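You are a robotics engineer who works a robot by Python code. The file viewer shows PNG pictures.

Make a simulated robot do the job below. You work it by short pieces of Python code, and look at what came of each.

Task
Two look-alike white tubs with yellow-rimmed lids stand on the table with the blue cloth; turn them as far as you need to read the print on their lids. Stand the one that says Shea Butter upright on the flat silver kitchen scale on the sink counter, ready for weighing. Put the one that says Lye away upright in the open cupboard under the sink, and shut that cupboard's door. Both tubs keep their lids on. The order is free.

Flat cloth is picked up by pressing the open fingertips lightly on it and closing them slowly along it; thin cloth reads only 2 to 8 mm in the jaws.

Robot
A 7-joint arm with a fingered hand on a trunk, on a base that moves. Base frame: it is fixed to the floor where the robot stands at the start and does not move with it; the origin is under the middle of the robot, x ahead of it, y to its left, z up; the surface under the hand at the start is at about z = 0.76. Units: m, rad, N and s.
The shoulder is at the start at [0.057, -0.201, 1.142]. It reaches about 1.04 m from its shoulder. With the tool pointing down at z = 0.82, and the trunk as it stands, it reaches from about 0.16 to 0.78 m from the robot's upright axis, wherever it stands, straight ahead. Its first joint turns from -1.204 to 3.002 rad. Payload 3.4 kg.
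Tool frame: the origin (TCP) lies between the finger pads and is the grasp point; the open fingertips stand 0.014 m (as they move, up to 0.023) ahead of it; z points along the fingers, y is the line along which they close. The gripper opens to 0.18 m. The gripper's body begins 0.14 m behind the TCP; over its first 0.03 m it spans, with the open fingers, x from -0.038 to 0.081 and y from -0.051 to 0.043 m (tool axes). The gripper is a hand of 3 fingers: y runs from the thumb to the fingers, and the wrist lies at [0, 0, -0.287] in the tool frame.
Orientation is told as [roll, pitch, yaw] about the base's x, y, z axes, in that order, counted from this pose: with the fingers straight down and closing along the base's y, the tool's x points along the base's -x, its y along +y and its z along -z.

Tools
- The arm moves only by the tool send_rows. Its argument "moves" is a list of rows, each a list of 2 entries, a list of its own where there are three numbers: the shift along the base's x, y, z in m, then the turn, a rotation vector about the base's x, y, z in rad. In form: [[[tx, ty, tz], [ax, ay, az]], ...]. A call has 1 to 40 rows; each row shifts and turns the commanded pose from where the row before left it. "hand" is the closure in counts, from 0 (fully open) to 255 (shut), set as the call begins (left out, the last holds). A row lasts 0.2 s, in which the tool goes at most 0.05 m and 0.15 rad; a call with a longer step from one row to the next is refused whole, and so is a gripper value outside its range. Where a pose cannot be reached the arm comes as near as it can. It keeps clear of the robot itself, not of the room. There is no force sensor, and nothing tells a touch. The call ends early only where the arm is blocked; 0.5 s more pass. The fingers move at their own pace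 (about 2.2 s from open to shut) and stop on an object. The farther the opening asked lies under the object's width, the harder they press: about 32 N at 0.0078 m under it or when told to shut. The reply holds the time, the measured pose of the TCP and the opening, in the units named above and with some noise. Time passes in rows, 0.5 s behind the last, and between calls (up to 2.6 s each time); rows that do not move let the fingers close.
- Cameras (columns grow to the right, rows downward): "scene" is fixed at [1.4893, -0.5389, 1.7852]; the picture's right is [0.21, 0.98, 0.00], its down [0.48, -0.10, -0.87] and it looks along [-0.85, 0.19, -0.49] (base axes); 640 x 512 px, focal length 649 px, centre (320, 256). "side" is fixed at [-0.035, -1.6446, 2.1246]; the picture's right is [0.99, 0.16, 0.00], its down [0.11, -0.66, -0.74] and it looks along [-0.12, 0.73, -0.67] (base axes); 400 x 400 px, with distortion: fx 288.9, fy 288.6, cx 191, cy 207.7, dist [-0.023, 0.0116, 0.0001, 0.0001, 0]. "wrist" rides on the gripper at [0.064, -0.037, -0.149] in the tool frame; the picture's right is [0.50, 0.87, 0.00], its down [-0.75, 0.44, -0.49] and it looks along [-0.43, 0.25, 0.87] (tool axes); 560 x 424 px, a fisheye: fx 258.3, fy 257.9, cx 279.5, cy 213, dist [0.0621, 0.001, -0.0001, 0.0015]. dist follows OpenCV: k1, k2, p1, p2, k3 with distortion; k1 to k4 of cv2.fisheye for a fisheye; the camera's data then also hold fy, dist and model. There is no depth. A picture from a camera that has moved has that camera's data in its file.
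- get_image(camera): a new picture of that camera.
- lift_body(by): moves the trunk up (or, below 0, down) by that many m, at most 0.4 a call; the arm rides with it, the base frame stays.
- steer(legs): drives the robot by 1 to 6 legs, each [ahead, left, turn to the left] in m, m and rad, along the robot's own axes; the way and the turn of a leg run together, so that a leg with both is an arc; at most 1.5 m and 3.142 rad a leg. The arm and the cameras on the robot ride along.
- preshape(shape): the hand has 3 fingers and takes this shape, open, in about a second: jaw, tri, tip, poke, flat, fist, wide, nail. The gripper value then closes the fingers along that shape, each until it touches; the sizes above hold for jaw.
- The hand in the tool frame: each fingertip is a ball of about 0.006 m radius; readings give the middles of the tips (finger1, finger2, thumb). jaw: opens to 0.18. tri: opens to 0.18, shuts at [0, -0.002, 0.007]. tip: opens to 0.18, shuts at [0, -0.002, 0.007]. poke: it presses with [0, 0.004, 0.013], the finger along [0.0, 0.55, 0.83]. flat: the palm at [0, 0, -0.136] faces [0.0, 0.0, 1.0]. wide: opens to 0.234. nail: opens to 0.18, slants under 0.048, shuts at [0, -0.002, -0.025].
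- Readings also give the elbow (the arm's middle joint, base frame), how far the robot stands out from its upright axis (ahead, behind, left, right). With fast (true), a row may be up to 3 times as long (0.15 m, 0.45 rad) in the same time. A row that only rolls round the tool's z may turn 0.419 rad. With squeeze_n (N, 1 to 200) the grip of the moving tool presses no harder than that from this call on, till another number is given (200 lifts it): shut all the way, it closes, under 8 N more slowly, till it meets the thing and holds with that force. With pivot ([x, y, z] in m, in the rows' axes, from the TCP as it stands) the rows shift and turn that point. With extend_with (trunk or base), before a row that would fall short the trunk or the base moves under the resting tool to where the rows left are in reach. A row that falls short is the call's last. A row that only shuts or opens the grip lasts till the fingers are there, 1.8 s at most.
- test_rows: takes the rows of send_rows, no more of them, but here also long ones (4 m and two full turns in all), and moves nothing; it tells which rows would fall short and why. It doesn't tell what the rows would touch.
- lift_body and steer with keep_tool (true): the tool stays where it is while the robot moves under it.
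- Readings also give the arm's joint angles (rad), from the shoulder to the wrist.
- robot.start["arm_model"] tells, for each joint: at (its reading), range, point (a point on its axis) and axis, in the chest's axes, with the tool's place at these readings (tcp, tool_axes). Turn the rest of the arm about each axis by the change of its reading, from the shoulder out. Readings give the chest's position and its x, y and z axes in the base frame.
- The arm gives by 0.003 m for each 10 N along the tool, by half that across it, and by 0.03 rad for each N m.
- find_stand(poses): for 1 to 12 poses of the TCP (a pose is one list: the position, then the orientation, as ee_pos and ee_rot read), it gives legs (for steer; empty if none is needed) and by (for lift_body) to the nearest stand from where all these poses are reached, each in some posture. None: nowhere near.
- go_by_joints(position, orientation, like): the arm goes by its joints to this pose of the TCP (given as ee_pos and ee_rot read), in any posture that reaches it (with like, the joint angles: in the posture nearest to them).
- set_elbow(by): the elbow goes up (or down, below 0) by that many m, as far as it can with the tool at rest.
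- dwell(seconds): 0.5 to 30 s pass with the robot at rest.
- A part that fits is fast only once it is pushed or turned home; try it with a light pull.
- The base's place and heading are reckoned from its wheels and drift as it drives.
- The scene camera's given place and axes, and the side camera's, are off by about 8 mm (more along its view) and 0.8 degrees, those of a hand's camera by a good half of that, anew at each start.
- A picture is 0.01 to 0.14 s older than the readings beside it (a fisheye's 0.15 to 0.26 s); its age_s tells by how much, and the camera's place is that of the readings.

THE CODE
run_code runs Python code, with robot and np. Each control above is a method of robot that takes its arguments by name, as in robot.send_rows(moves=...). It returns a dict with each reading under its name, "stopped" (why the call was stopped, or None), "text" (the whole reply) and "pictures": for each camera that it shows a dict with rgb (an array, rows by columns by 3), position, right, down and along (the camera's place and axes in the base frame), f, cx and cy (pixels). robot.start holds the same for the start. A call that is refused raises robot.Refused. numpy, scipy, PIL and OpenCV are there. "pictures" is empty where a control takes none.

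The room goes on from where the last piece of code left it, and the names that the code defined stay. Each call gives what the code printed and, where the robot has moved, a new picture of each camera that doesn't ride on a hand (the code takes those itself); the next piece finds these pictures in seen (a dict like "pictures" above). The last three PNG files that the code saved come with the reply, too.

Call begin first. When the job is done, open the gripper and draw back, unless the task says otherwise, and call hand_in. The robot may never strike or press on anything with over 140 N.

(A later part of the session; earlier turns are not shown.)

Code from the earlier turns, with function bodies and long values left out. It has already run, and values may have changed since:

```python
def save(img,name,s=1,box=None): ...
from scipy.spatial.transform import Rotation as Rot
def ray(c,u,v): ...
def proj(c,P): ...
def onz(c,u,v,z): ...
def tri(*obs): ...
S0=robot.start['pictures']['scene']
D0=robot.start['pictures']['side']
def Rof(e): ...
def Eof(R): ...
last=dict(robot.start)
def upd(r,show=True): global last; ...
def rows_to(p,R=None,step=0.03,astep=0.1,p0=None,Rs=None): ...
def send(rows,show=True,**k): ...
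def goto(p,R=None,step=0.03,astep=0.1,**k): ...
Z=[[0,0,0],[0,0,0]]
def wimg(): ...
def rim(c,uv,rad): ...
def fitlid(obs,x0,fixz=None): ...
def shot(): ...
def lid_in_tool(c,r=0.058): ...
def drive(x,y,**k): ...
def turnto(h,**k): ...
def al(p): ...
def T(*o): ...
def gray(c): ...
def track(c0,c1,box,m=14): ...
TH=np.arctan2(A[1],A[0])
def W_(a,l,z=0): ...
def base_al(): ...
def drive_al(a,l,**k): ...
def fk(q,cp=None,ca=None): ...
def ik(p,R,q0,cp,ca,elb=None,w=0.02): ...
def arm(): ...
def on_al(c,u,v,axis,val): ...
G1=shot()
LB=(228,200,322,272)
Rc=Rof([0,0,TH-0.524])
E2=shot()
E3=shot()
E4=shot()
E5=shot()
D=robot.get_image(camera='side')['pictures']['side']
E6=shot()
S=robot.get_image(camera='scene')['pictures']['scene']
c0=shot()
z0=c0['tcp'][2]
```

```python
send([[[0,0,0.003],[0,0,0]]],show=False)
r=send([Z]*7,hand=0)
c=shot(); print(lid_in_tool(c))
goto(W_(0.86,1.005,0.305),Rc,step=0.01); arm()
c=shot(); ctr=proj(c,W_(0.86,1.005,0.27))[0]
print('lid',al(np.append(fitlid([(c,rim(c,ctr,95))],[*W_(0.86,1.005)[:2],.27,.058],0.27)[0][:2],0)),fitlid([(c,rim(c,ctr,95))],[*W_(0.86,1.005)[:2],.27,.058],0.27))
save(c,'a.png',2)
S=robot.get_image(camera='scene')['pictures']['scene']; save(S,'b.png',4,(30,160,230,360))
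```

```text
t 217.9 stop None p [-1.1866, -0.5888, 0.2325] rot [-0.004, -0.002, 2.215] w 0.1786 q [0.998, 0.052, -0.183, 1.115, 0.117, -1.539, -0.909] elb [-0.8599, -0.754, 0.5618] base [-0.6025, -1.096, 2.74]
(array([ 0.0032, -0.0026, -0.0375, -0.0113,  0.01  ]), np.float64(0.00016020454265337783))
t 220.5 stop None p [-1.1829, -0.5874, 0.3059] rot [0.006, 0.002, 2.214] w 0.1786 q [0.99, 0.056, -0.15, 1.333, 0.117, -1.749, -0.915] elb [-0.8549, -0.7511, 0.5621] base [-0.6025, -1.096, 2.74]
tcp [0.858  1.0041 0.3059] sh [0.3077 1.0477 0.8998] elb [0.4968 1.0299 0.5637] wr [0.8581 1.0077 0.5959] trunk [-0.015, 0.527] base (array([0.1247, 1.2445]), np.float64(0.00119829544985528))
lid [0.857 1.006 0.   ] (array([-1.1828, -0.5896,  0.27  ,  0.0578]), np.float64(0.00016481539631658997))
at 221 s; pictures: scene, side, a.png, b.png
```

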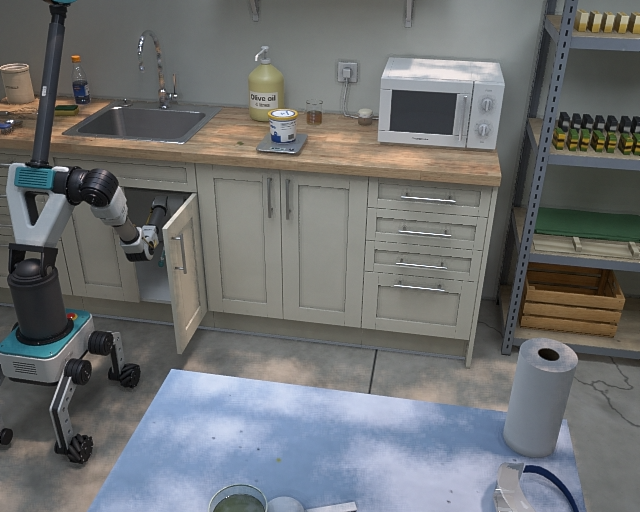

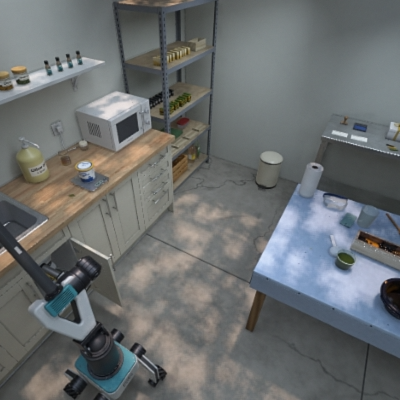

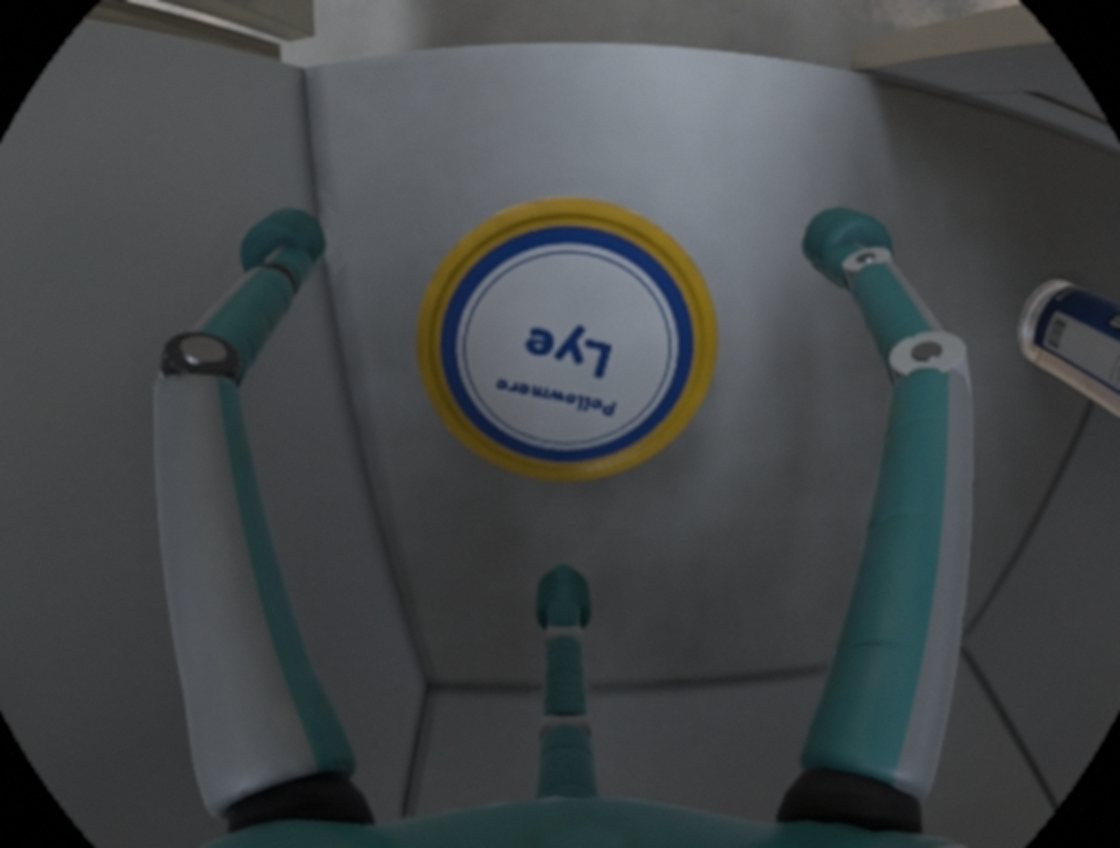

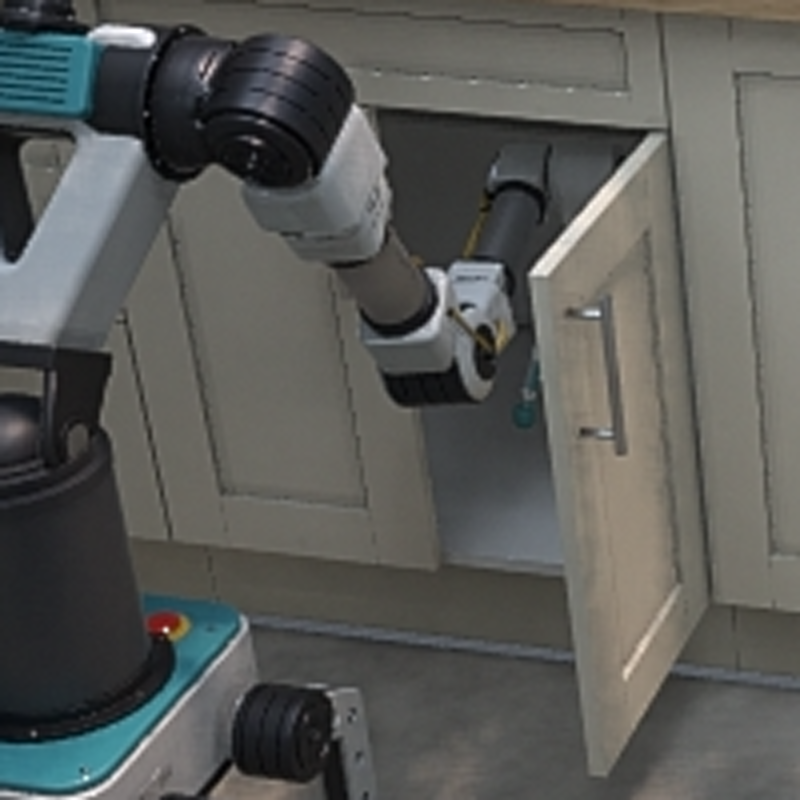

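```python
goto(W_(0.79,1.005,0.31),Rc,step=0.012); arm()
drive_al(-0.06,1.245); arm()
c=shot(); save(c,'a.png',2); F1=c
drive_al(-0.38,1.245); arm()
c=shot(); save(c,'b.png',2); F2=c
```

```text
t 222.7 stop None p [-1.1215, -0.6147, 0.31] rot [-0.001, -0.004, 2.214] w 0.1786 q [0.81, 0.042, -0.124, 1.602, 0.068, -1.841, -0.923] elb [-0.7968, -0.7804, 0.5353] base [-0.6024, -1.096, 2.74]
tcp [0.7908 1.0051 0.31  ] sh [0.3075 1.0477 0.8996] elb [0.4334 1.0345 0.5349] wr [0.7898 1.0115 0.6005] trunk [-0.015, 0.527] base (array([0.1246, 1.2444]), np.float64(0.00119829544985528))
leg [-0.18457118740690587, 0.0008001921698265136, 0]
t 224.3 stop None p [-0.9559, -0.6835, 0.3081] rot [-0.001, -0.002, 2.214] w 0.1786 q [0.813, 0.044, -0.124, 1.6, 0.07, -1.841, -0.923] elb [-0.6335, -0.8486, 0.5335] base [-0.4432, -1.1705, 2.733]
base al (array([-0.0511,  1.2506]), np.float64(-0.005801704550144837))
tcp [0.6115 1.0035 0.3081] sh [0.1267 1.0483 0.8996] elb [0.2534 1.0345 0.5351] wr [0.6098 1.0117 0.6007] trunk [-0.015, 0.527] base (array([-0.0511,  1.2506]), np.float64(-0.005801704550144837))
leg [-0.32944991057701506, -0.007385870085441413, 0]
t 227.2 stop None p [-0.654, -0.8075, 0.3111] rot [-0.001, -0.004, 2.214] w 0.1786 q [0.813, 0.044, -0.124, 1.6, 0.07, -1.843, -0.923] elb [-0.3317, -0.9738, 0.5354] base [-0.1392, -1.2905, 2.734]
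base al (array([-0.3778,  1.2418]), np.float64(-0.004801704550144947))
tcp [0.2851 0.9992 0.3111] sh [-0.1982  1.0414  0.8993] elb [-0.0711  1.0274  0.535 ] wr [0.2853 1.0045 0.601 ] trunk [-0.015, 0.527] base (array([-0.3778,  1.2418]), np.float64(-0.004801704550144947))
at 228 s; pictures: scene, side, a.png, b.png
```

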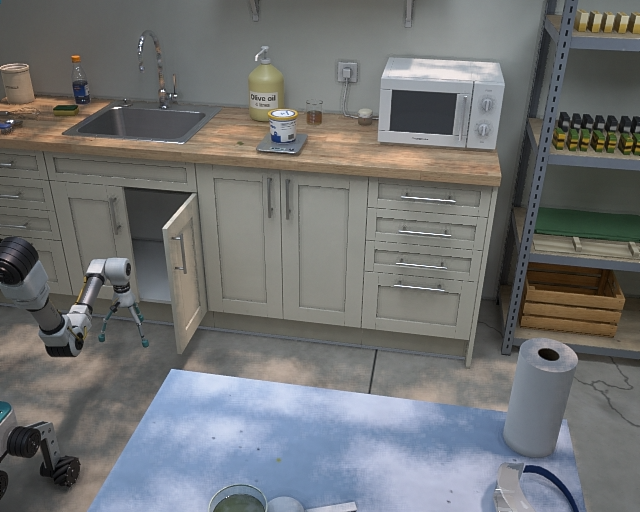

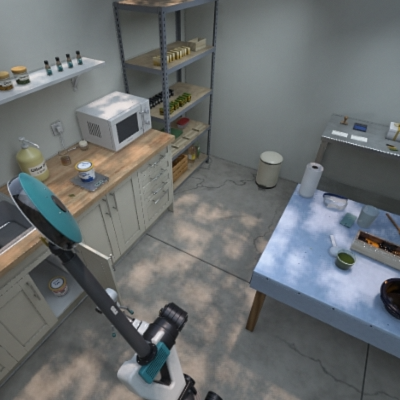

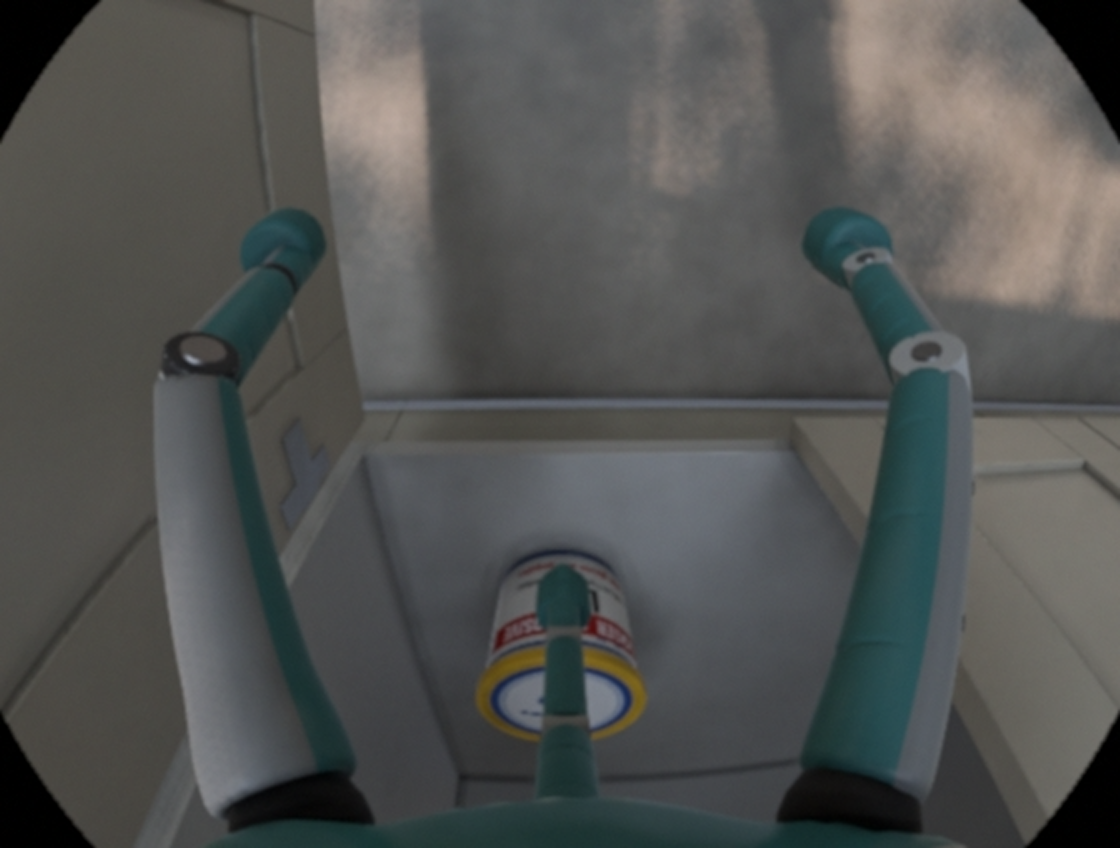

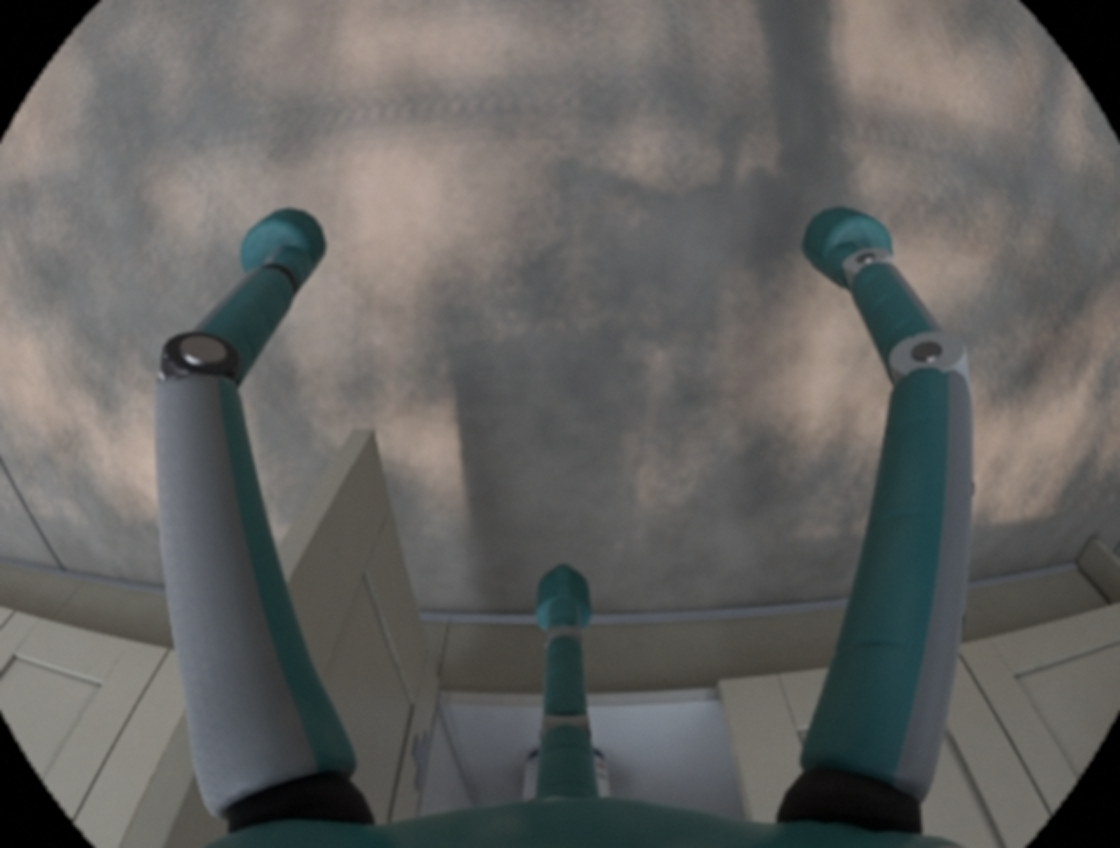

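```python
print('door free bottom inner/outer',on_al(F2,374,430,2,0.144),on_al(F2,358,430,2,0.144))
print('left door bot',on_al(F1,795,418,2,0.1436),on_al(F2,718,681,2,0.1436))
o=on_al(S0,2*163.5,2*229,1,0.85); print('S door top',o,'handle',on_al(S0,2*181.6,2*234.5,1,0.812),on_al(S0,2*185.4,2*273.5,1,0.812))
def Rpush(psi,beta): return Rot.from_euler('z',TH+psi).as_matrix()@Rot.from_euler('y',-beta).as_matrix()@Rof([0,0,-0.524])
send(rows_to(W_(0.23,1.02,0.30),Rc,step=0.008)+[Z]*5,hand=255,squeeze_n=10); arm()
print(last['fingertips'])
drive_al(-0.36,0.92); arm()
c=shot(); save(c,'a.png',2); F3=c
```

```text
door free bottom inner/outer [0.3934 0.8635 0.144 ] [0.3934 0.8509 0.144 ]
left door bot [0.7098 1.1788 0.1436] [0.7171 1.175  0.1436]
S door top [0.3488 0.85   0.7258] handle [0.4122 0.812  0.6747] [0.4048 0.812  0.5111]
t 230.8 stop None p [-0.6121, -0.8471, 0.3002] rot [-0.001, -0.002, 2.214] w 0.0771 q [0.667, 0.016, -0.147, 1.754, 0.028, -1.855, -0.899] elb [-0.2863, -1.0038, 0.5215] base [-0.1392, -1.2903, 2.734]
tcp [0.2311 1.0192 0.3002] sh [-0.1983  1.0412  0.8992] elb [-0.1255  1.0388  0.5201] wr [0.2303 1.0256 0.5901] trunk [-0.015, 0.527] base (array([-0.3777,  1.2416]), np.float64(-0.004801704550144947))
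[[0.0373, 0.0216, 0.0078], [-0.0375, 0.0207, 0.0068], [-0.0002, -0.0472, 0.0065]]
leg [0.01926554387517629, -0.3215138687197435, 0]
t 234.2 stop None p [-0.5055, -0.5534, 0.2997] rot [-0.001, -0.003, 2.222] w 0.0002 q [0.667, 0.016, -0.147, 1.756, 0.028, -1.857, -0.899] elb [-0.1828, -0.7085, 0.5186] base [-0.0274, -0.9933, 2.743]
base al (array([-0.3642,  0.9245]), np.float64(0.00419829544985495))
tcp [0.2481 0.7073 0.2997] sh [-0.18    0.7291  0.8993] elb [-0.1072  0.727   0.5202] wr [0.2485 0.7159 0.5909] trunk [-0.015, 0.527] base (array([-0.3642,  0.9245]), np.float64(0.00419829544985495))
at 235 s; pictures: scene, side, a.png
```

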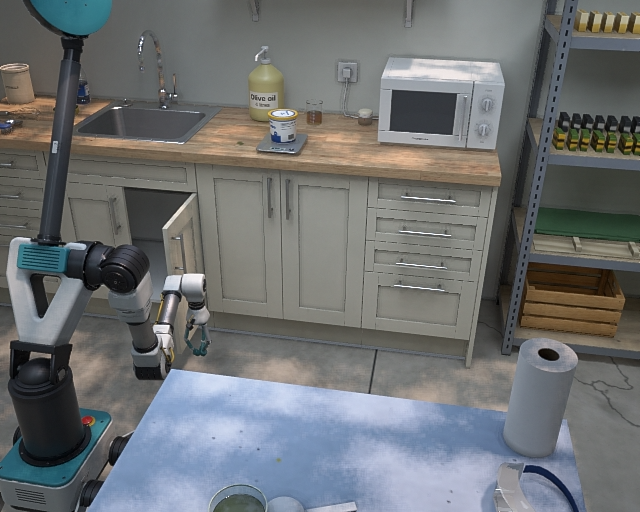

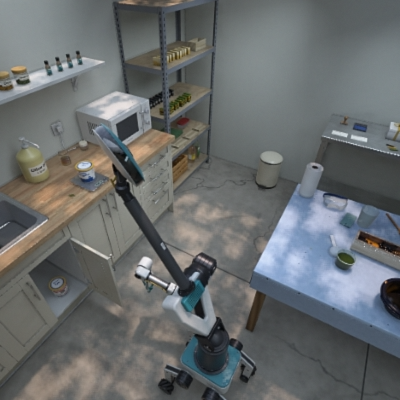

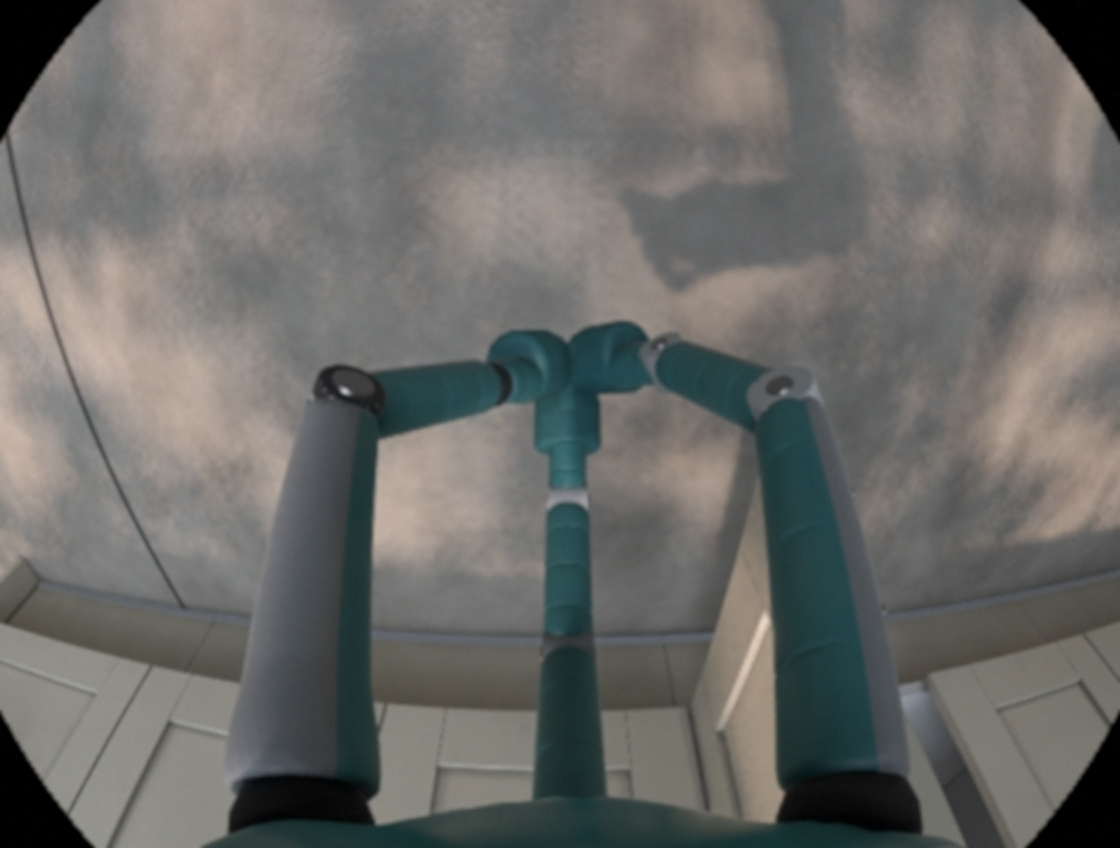

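```python
print('left door bot',on_al(F3,928,675,2,0.1436),'hinge bottom',on_al(F3,692,705,2,0.1436))
drive_al(-0.19,0.92); arm()
H=np.array([0.713,0.849])
def dpose(phi,off=0.02,r=0.22,z=0.37):
    f=np.radians(phi); u=np.array([-np.sin(f),np.cos(f)]); n=np.array([-np.cos(f),-np.sin(f)])
    p=H+r*u+off*n
    return W_(p[0],p[1],z),Rpush(np.radians(15+47*np.clip(phi,0,90)/90),np.radians(55))
q=np.array(last['joint angles']);cp=np.array(last['chest position']);ca=np.array(last['chest axes'])
rows=[];pp=np.array(last['ee_pos']);RR=Rof(last['ee_rot'])
for phi,off in [(90,.10),(90,.02)]+[(f,.02) for f in range(75,-1,-15)]:
    p,R=dpose(phi,off); q,e,pts=ik(p,R,q,cp,ca); print(phi,q,round(e,4),'tcp',al(p),'elb',al(pts[3]),'wr',al(pts[5]))
    rows+=rows_to(p,R,step=0.045,astep=0.14,p0=pp,Rs=RR); pp,RR=p,R
print(len(rows),robot.test_rows(moves=rows)['text'])
```

```text
left door bot [0.7141 1.1872 0.1436] hinge bottom [0.71   0.8607 0.1436]
leg [0.17413332197529663, -0.005278322465167023, 0]
t 236.3 stop None p [-0.6598, -0.4816, 0.2996] rot [0.0, -0.001, 2.22] w 0.0002 q [0.667, 0.016, -0.145, 1.756, 0.028, -1.857, -0.899] elb [-0.3358, -0.6356, 0.5199] base [-0.1884, -0.9176, 2.737]
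base al (array([-0.1864,  0.918 ]), np.float64(-0.0018017045501448337))
tcp [0.4182 0.7017 0.2996] sh [-0.0093  0.722   0.8988] elb [0.0634 0.72   0.5196] wr [0.4191 0.7079 0.5902] trunk [-0.015, 0.527] base (array([-0.1864,  0.918 ]), np.float64(-0.0018017045501448337))
90 [ 0.6118  0.0919  0.2841  1.7742  1.0036 -1.5526 -2.2613] 0.0 tcp [0.493 0.749 0.37 ] elb [0.0415 0.6771 0.5187] wr [0.3827 0.5412 0.5348]
90 [ 0.5824 -0.0228  0.1728  1.8392  0.8723 -1.4905 -2.2031] 0.0 tcp [0.493 0.829 0.37 ] elb [0.031  0.7246 0.5148] wr [0.3827 0.6212 0.5348]
75 [ 0.5101 -0.1807  0.0933  1.9111  0.66   -1.3582 -2.1137] 0.0 tcp [0.4953 0.8866 0.37  ] elb [0.0035 0.7874 0.5185] wr [0.3577 0.6958 0.5348]
60 [ 0.4811 -0.3427  0.0163  1.8868  0.4315 -1.2028 -2.0387] 0.0 tcp [0.5125 0.9417 0.37  ] elb [-0.0064  0.85    0.5346] wr [0.3502 0.7714 0.5348]
45 [ 0.4883 -0.3914 -0.1231  1.7791  0.2229 -0.9826 -1.8258] 0.0 tcp [0.5433 0.9904 0.37  ] elb [-0.0035  0.8717  0.5429] wr [0.3593 0.8439 0.5348]
30 [ 0.5643 -0.3914 -0.2536  1.5891 -0.0241 -0.7811 -1.4799] 0.0 tcp [0.5857 1.0295 0.37  ] elb [0.0226 0.8756 0.546 ] wr [0.3834 0.9095 0.5348]
15 [ 0.7035 -0.3914 -0.3337  1.3269 -0.3163 -0.6401 -1.0428] 0.0 tcp [0.6367 1.0563 0.37  ] elb [0.0703 0.8781 0.5548] wr [0.42   0.965  0.5348]
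0 [ 0.8927 -0.3912 -0.3765  1.0043 -0.6205 -0.5619 -0.5482] 0.0 tcp [0.693 1.069 0.37 ] elb [0.1329 0.8795 0.5763] wr [0.4658 1.0081 0.5348]
25 every row is in reach
fingertips at the last pose, as now bent (base frame): [[-1.063, -0.717, 0.364], [-1.067, -0.712, 0.37], [-1.062, -0.708, 0.365]]
at 236 s; pictures: scene, side
```

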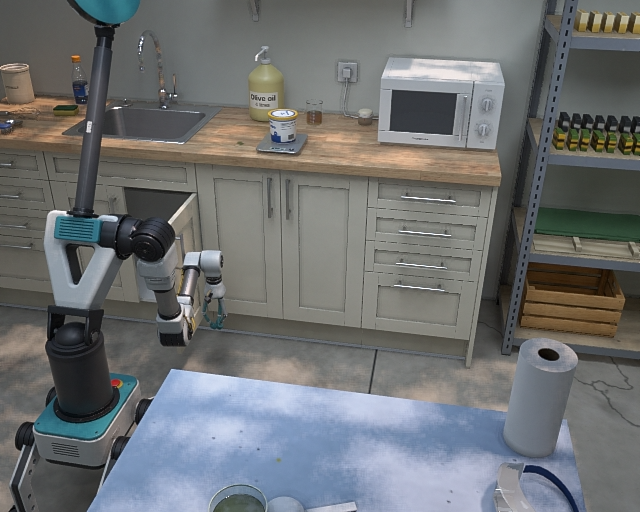

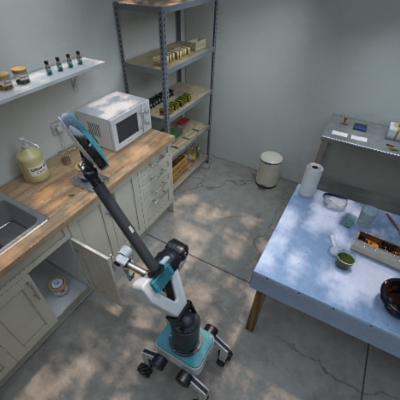

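```python
H=np.array([0.712,0.857])
p,R=dpose(90,0.10); goto(p,R,step=0.02,astep=0.1); arm()
c=shot(); save(c,'a.png',2); F4=c
S=robot.get_image(camera='scene')['pictures']['scene']; save(S,'b.png',4,(100,180,300,380))
```

```text
t 239.8 stop None p [-0.7498, -0.5025, 0.3714] rot [0.628, -0.788, 3.024] w 0.0002 q [0.55, 0.293, 0.075, 1.815, 1.14, -1.332, -2.124] elb [-0.2503, -0.5479, 0.53] base [-0.1883, -0.9177, 2.737]
tcp [0.4928 0.7562 0.3714] sh [-0.0101  0.7212  0.899 ] elb [0.0187 0.6074 0.5312] wr [0.3829 0.5551 0.5399] trunk [-0.015, 0.527] base (array([-0.1865,  0.9181]), np.float64(-0.0018017045501448337))
at 240 s; pictures: scene, side, a.png, b.png
```

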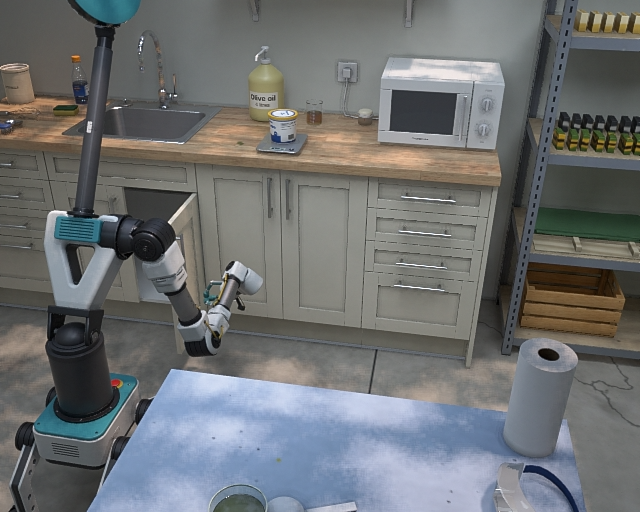

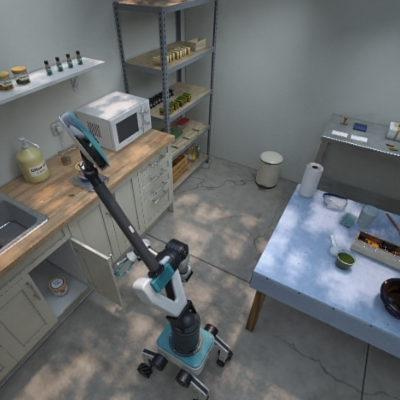

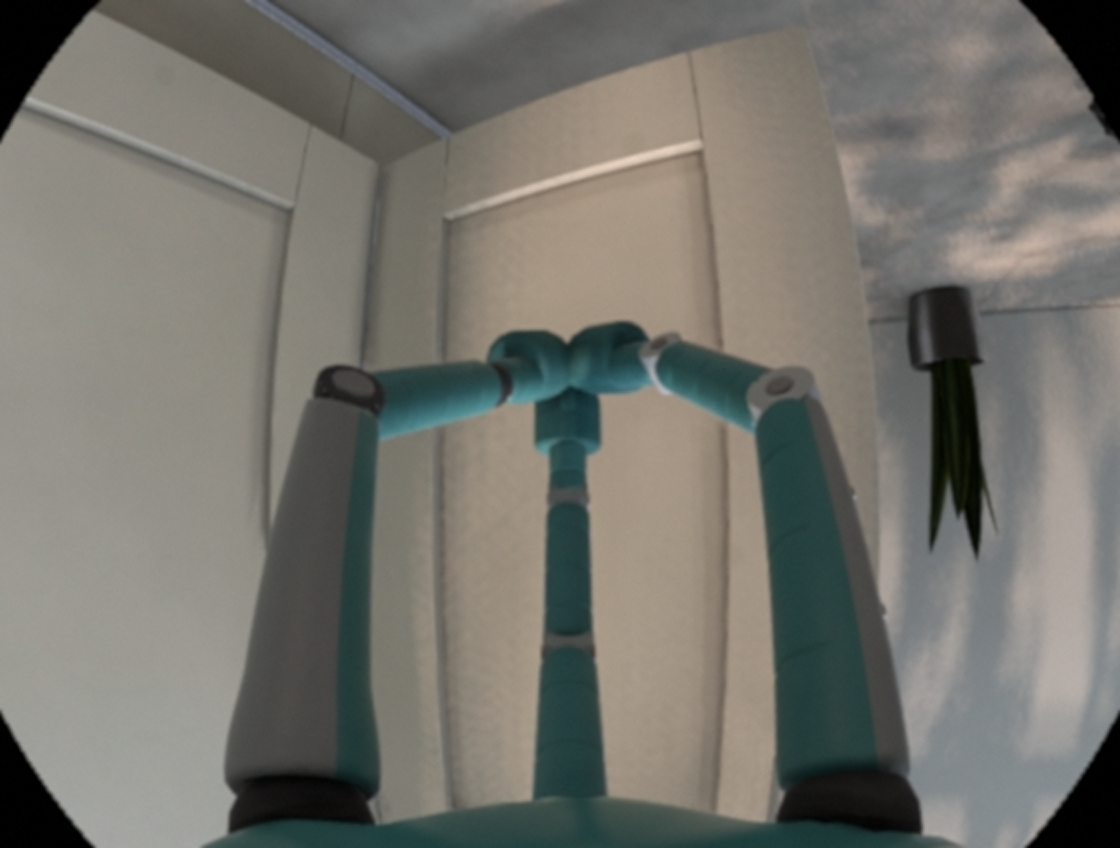

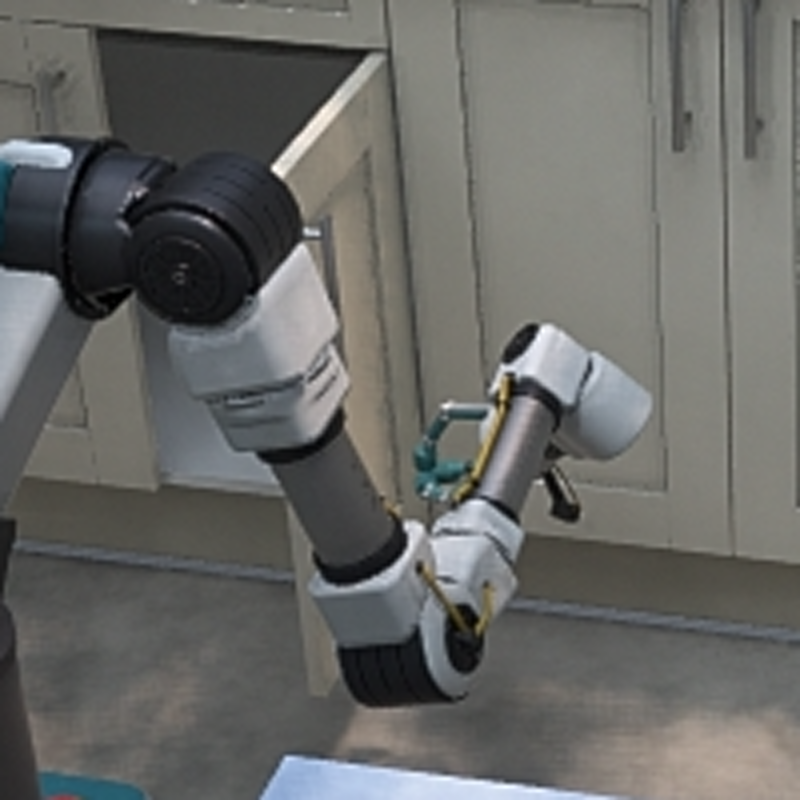

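```python
print('hinge',on_al(F4,383,165,2,0.1436),'free',on_al(F4,803,26,2,0.1436),'nb',on_al(F4,310,124,2,0.1436),on_al(F4,100,13,2,0.1436))
def arc(seq,step=0.008):
    rows=[];pp=np.array(last['ee_pos']);RR=Rof(last['ee_rot'])
    for phi,off in seq:
        p,R=dpose(phi,off); rows+=rows_to(p,R,step=step,astep=0.06,p0=pp,Rs=RR); pp,RR=p,R
    r=send(rows); arm(); print('err',al(np.array(last['ee_pos'])-pp)); return r
arc([(90,.02)]+[(f,.02) for f in (86,82,78,74,70)])
c=shot(); save(c,'a.png',1)
if not last['stopped']:
    arc([(f,.02) for f in range(66,41,-4)])
    c=shot(); save(c,'b.png',2); F5=c
```

```text
hinge [0.7147 0.8626 0.1436] free [0.3891 0.8624 0.1436] nb [0.7169 0.7879 0.1436] [0.7179 0.6241 0.1436]
t 244.9 stop None p [-0.8176, -0.6458, 0.3694] rot [0.621, -0.787, 2.851] w 0.0002 q [0.471, -0.014, -0.155, 1.925, 0.637, -1.136, -1.864] elb [-0.2715, -0.6755, 0.5128] base [-0.1883, -0.9177, 2.737]
tcp [0.499  0.9146 0.3694] sh [-0.0107  0.7211  0.8992] elb [-0.0128  0.7304  0.5132] wr [0.3525 0.7338 0.5374] trunk [-0.015, 0.527] base (array([-0.1865,  0.9181]), np.float64(-0.0018017045501448337))
err [ 0.0006  0.0012 -0.0006]
t 249.1 stop None p [-0.9006, -0.7113, 0.3699] rot [0.614, -0.792, 2.599] w 0.0002 q [0.517, -0.192, -0.374, 1.737, 0.131, -0.852, -1.456] elb [-0.3163, -0.7384, 0.5222] base [-0.1883, -0.9177, 2.737]
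tcp [0.5497 1.0074 0.3699] sh [-0.0101  0.7236  0.8992] elb [0.0032 0.8073 0.5226] wr [0.3603 0.8733 0.5384] trunk [-0.015, 0.527] base (array([-0.1865,  0.9181]), np.float64(-0.0018017045501448337))
err [-0.0002  0.0003 -0.0001]
at 250 s; pictures: scene, side, a.png, b.png
```

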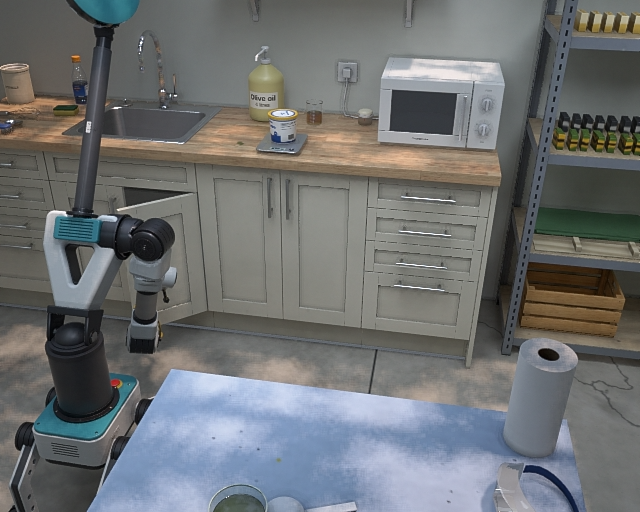

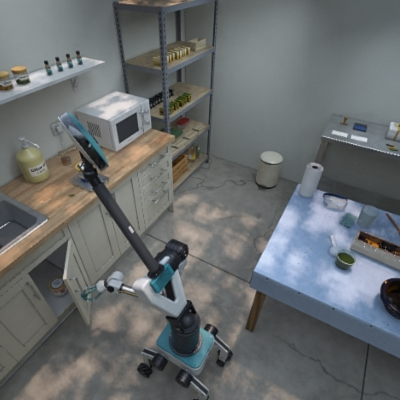

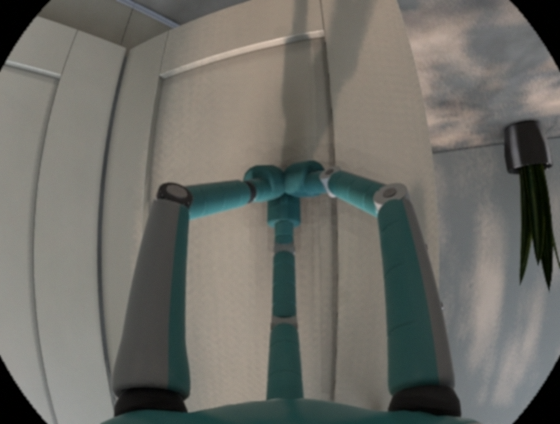

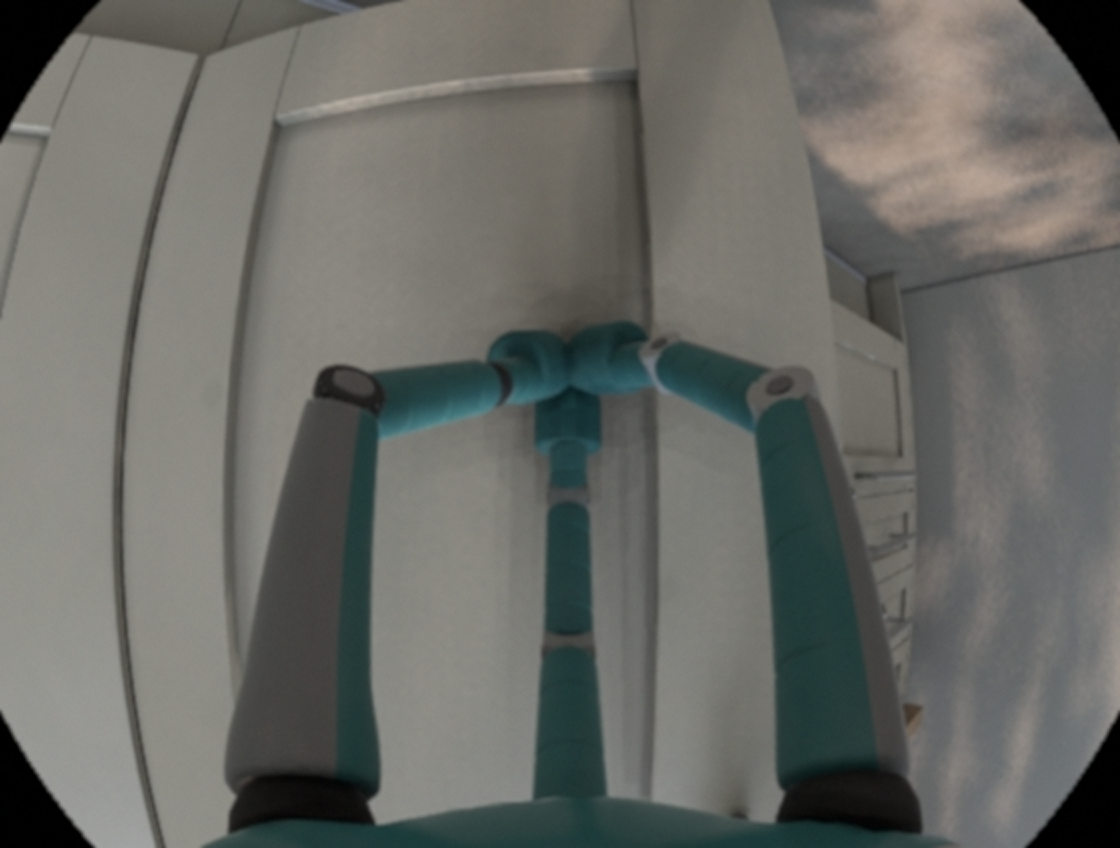

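```python
def doorang(c,u1,v1,u2,v2,z=0.1436):
    p=on_al(c,u1,v1,2,z);q=on_al(c,u2,v2,2,z); d=q-p; return p,q,np.degrees(np.arctan2(-d[0],d[1]))
print(doorang(F5,205,58,400,2))
arc([(f,.02) for f in range(38,5,-4)],step=0.008)
c=shot(); save(c,'b.png',2); F6=c
```

```text
(array([0.7188, 0.8576, 0.1436]), array([0.6273, 0.9569, 0.1436]), np.float64(42.64764804843073))
t 253.7 stop None p [-1.0368, -0.7254, 0.3689] rot [0.624, -0.782, 2.268] w 0.0002 q [0.874, -0.246, -0.613, 1.129, -0.473, -0.646, -0.469] elb [-0.4427, -0.7152, 0.5596] base [-0.1883, -0.9177, 2.737]
tcp [0.6695 1.0738 0.3689] sh [-0.0102  0.7242  0.8981] elb [0.128 0.835 0.555] wr [0.4445 1.0054 0.5354] trunk [-0.015, 0.527] base (array([-0.1865,  0.9181]), np.float64(-0.0018017045501448337))
err [ 0.0004  0.0001 -0.0011]
at 254 s; pictures: scene, side, b.png
```

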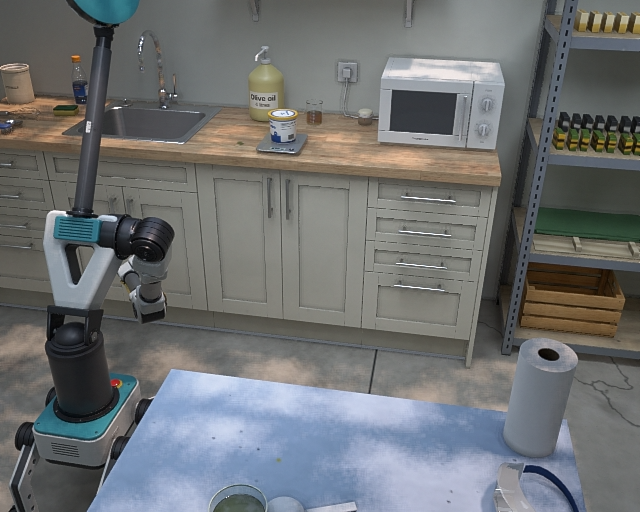

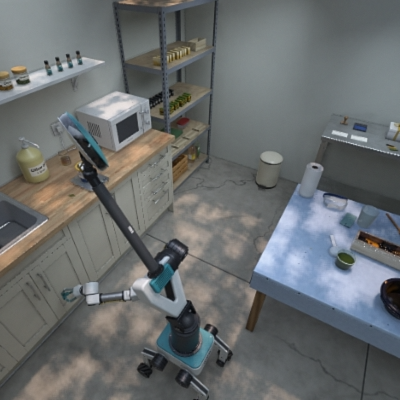

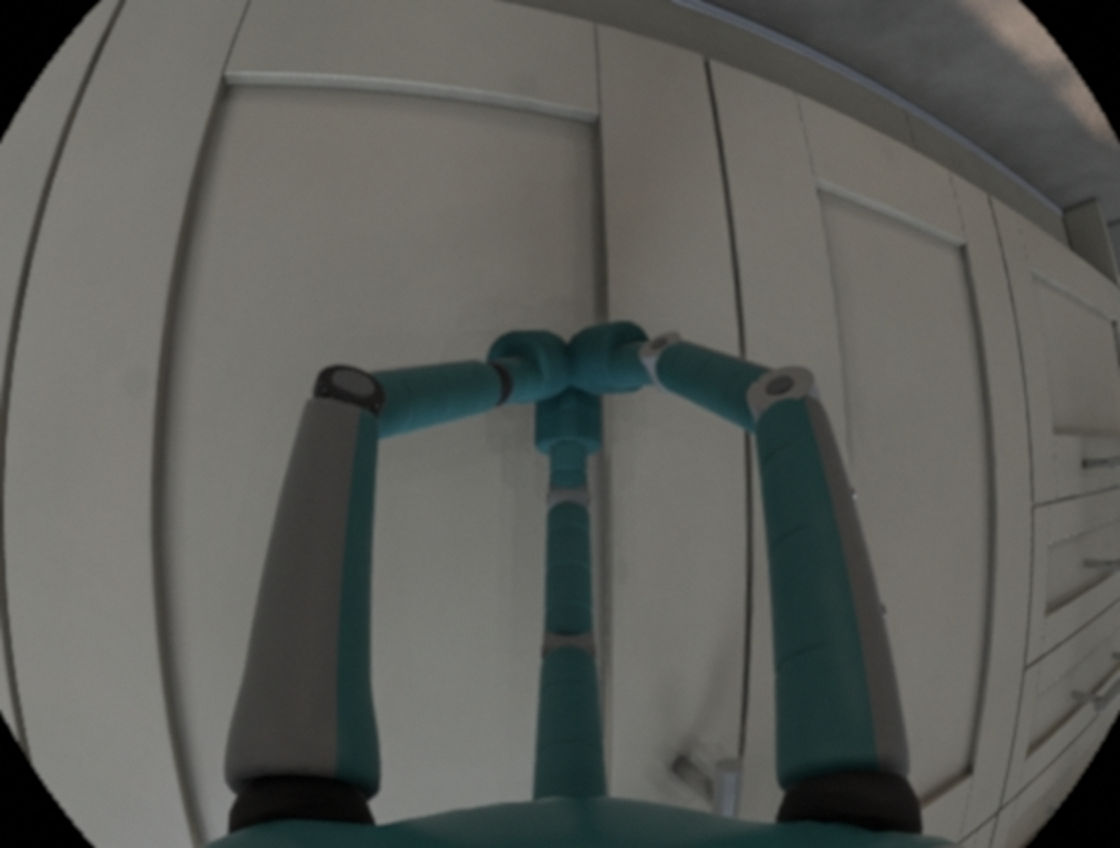

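```python
print([on_al(F6,u,v,2,0.1436) for u,v in((520,6),(596,24),(703,56),(712,60),(798,94),(988,195))])
p,R=dpose(0,0.17,r=0.2,z=0.40); goto(p,R,step=0.02); arm()
c=shot(); save(c,'a.png',2); F7=c
```

```text
[array([0.7152, 1.0675, 0.1436]), array([0.715 , 1.112 , 0.1436]), array([0.7137, 1.1823, 0.1436]), array([0.7143, 1.1892, 0.1436]), array([0.7136, 1.2595, 0.1436]), array([0.7115, 1.5147, 0.1436])]
t 256.1 stop None p [-0.9125, -0.7599, 0.4015] rot [0.612, -0.793, 2.217] w 0.0002 q [0.567, -0.159, -0.744, 1.581, -0.635, -0.864, -0.408] elb [-0.3276, -0.732, 0.527] base [-0.1882, -0.9177, 2.737]
tcp [0.5416 1.0568 0.4015] sh [-0.01    0.7237  0.8998] elb [0.0164 0.8048 0.5233] wr [0.3126 1.003  0.5675] trunk [-0.015, 0.527] base (array([-0.1866,  0.918 ]), np.float64(-0.0018017045501448337))
at 257 s; pictures: scene, side, a.png
```

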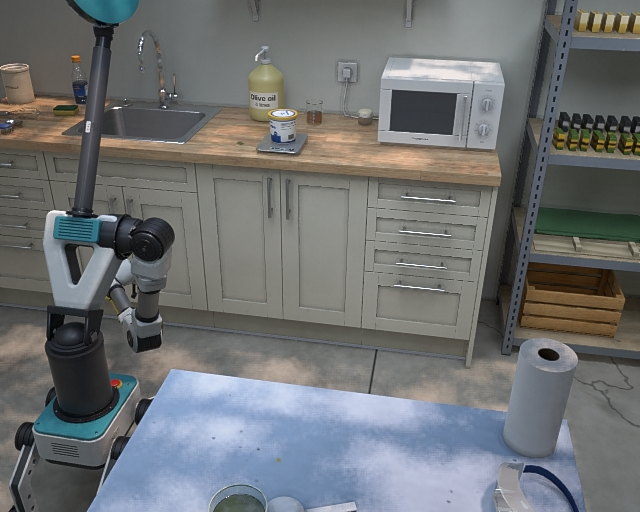

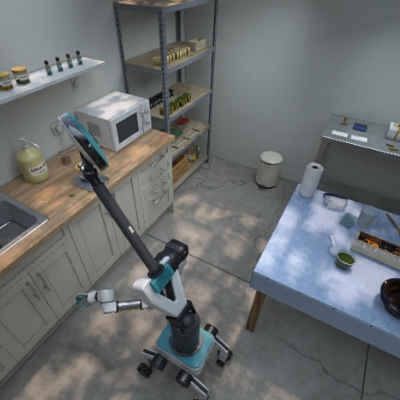

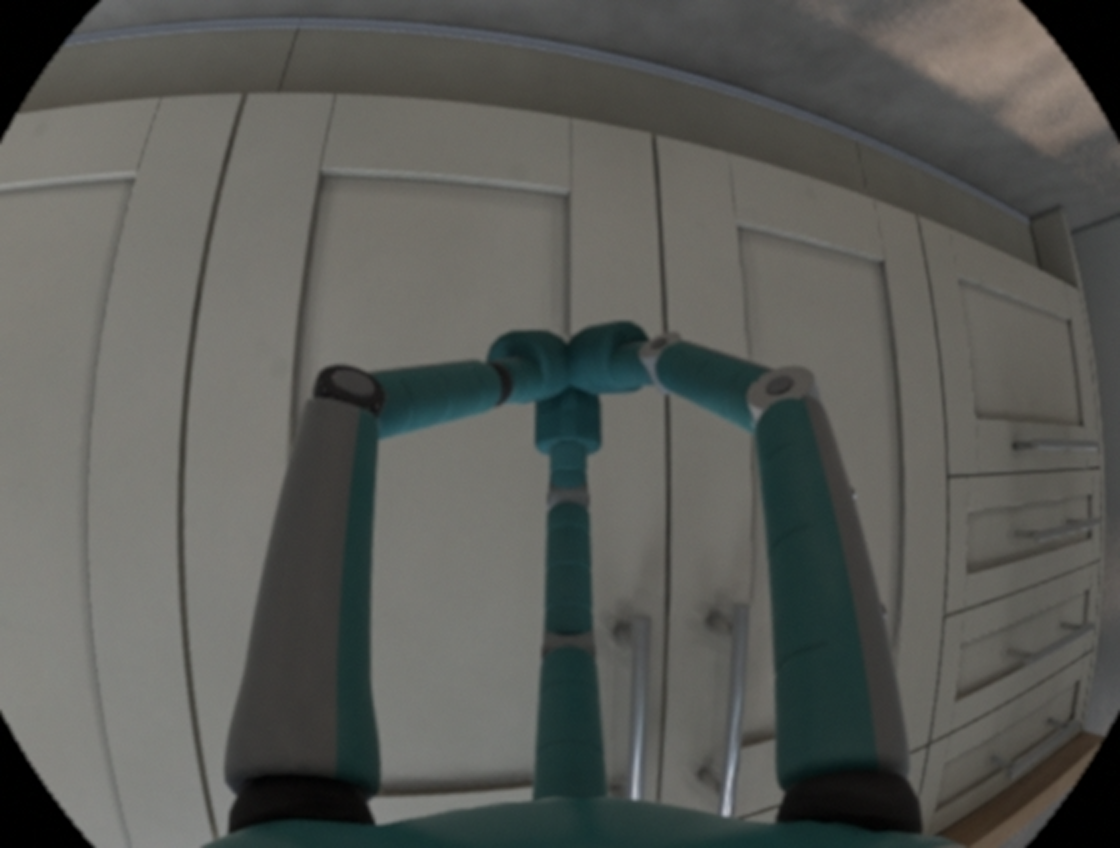

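```python
send([Z]*10,hand=0,squeeze_n=200)
drive_al(-0.33,1.30); arm()
upd(robot.lift_body(by=0.25)); arm()
upd(robot.dwell(seconds=3))
S=robot.get_image(camera='scene')['pictures']['scene']
save(np.hstack([S0['rgb'],S['rgb']]),'a.png',1.5)
save(S,'b.png',4,(40,90,340,340))
D=robot.get_image(camera='side')['pictures']['side']; save(np.hstack([D0['rgb'],D['rgb']]),'c.png',2)
```

```text
t 259.3 stop None p [-0.9125, -0.7598, 0.4014] rot [0.611, -0.794, 2.218] w 0.1801 q [0.567, -0.161, -0.744, 1.581, -0.635, -0.864, -0.408] elb [-0.3276, -0.732, 0.527] base [-0.1883, -0.9177, 2.737]
leg [-0.1441914627235832, 0.3816726069202032, 0]
t 262.0 stop None p [-0.9263, -1.1537, 0.4011] rot [0.619, -0.79, 2.213] w 0.1801 q [0.567, -0.159, -0.742, 1.581, -0.635, -0.864, -0.408] elb [-0.34, -1.1265, 0.5224] base [-0.201, -1.3151, 2.736]
base al (array([-0.3306,  1.2886]), np.float64(-0.0028017045501447235))
tcp [0.3999 1.4245 0.4011] sh [-0.152   1.0901  0.8988] elb [-0.1253  1.173   0.5227] wr [0.1717 1.3698 0.5679] trunk [-0.015, 0.527] base (array([-0.3306,  1.2886]), np.float64(-0.0028017045501447235))
t 265.8 stop None p [-0.9258, -1.1568, 0.651] rot [0.612, -0.792, 2.216] w 0.1801 q [0.428, -0.192, -0.684, 1.225, -0.487, -0.759, -0.37] elb [-0.3364, -1.1431, 0.8077] base [-0.201, -1.3151, 2.736]
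tcp [0.3983 1.4271 0.651 ] sh [-0.2778  1.0951  1.1561] elb [-0.1372  1.1868  0.8084] wr [0.1712 1.3723 0.8169] trunk [-0.265, 0.277] base (array([-0.3306,  1.2886]), np.float64(-0.0028017045501447235))
t 268.8 stop None p [-0.9277, -1.155, 0.652] rot [0.613, -0.794, 2.215] w 0.1801 q [0.428, -0.192, -0.684, 1.225, -0.487, -0.761, -0.37] elb [-0.3364, -1.1431, 0.8077] base [-0.201, -1.3151, 2.736]
at 269 s; pictures: scene, side, a.png, b.png, c.png
```

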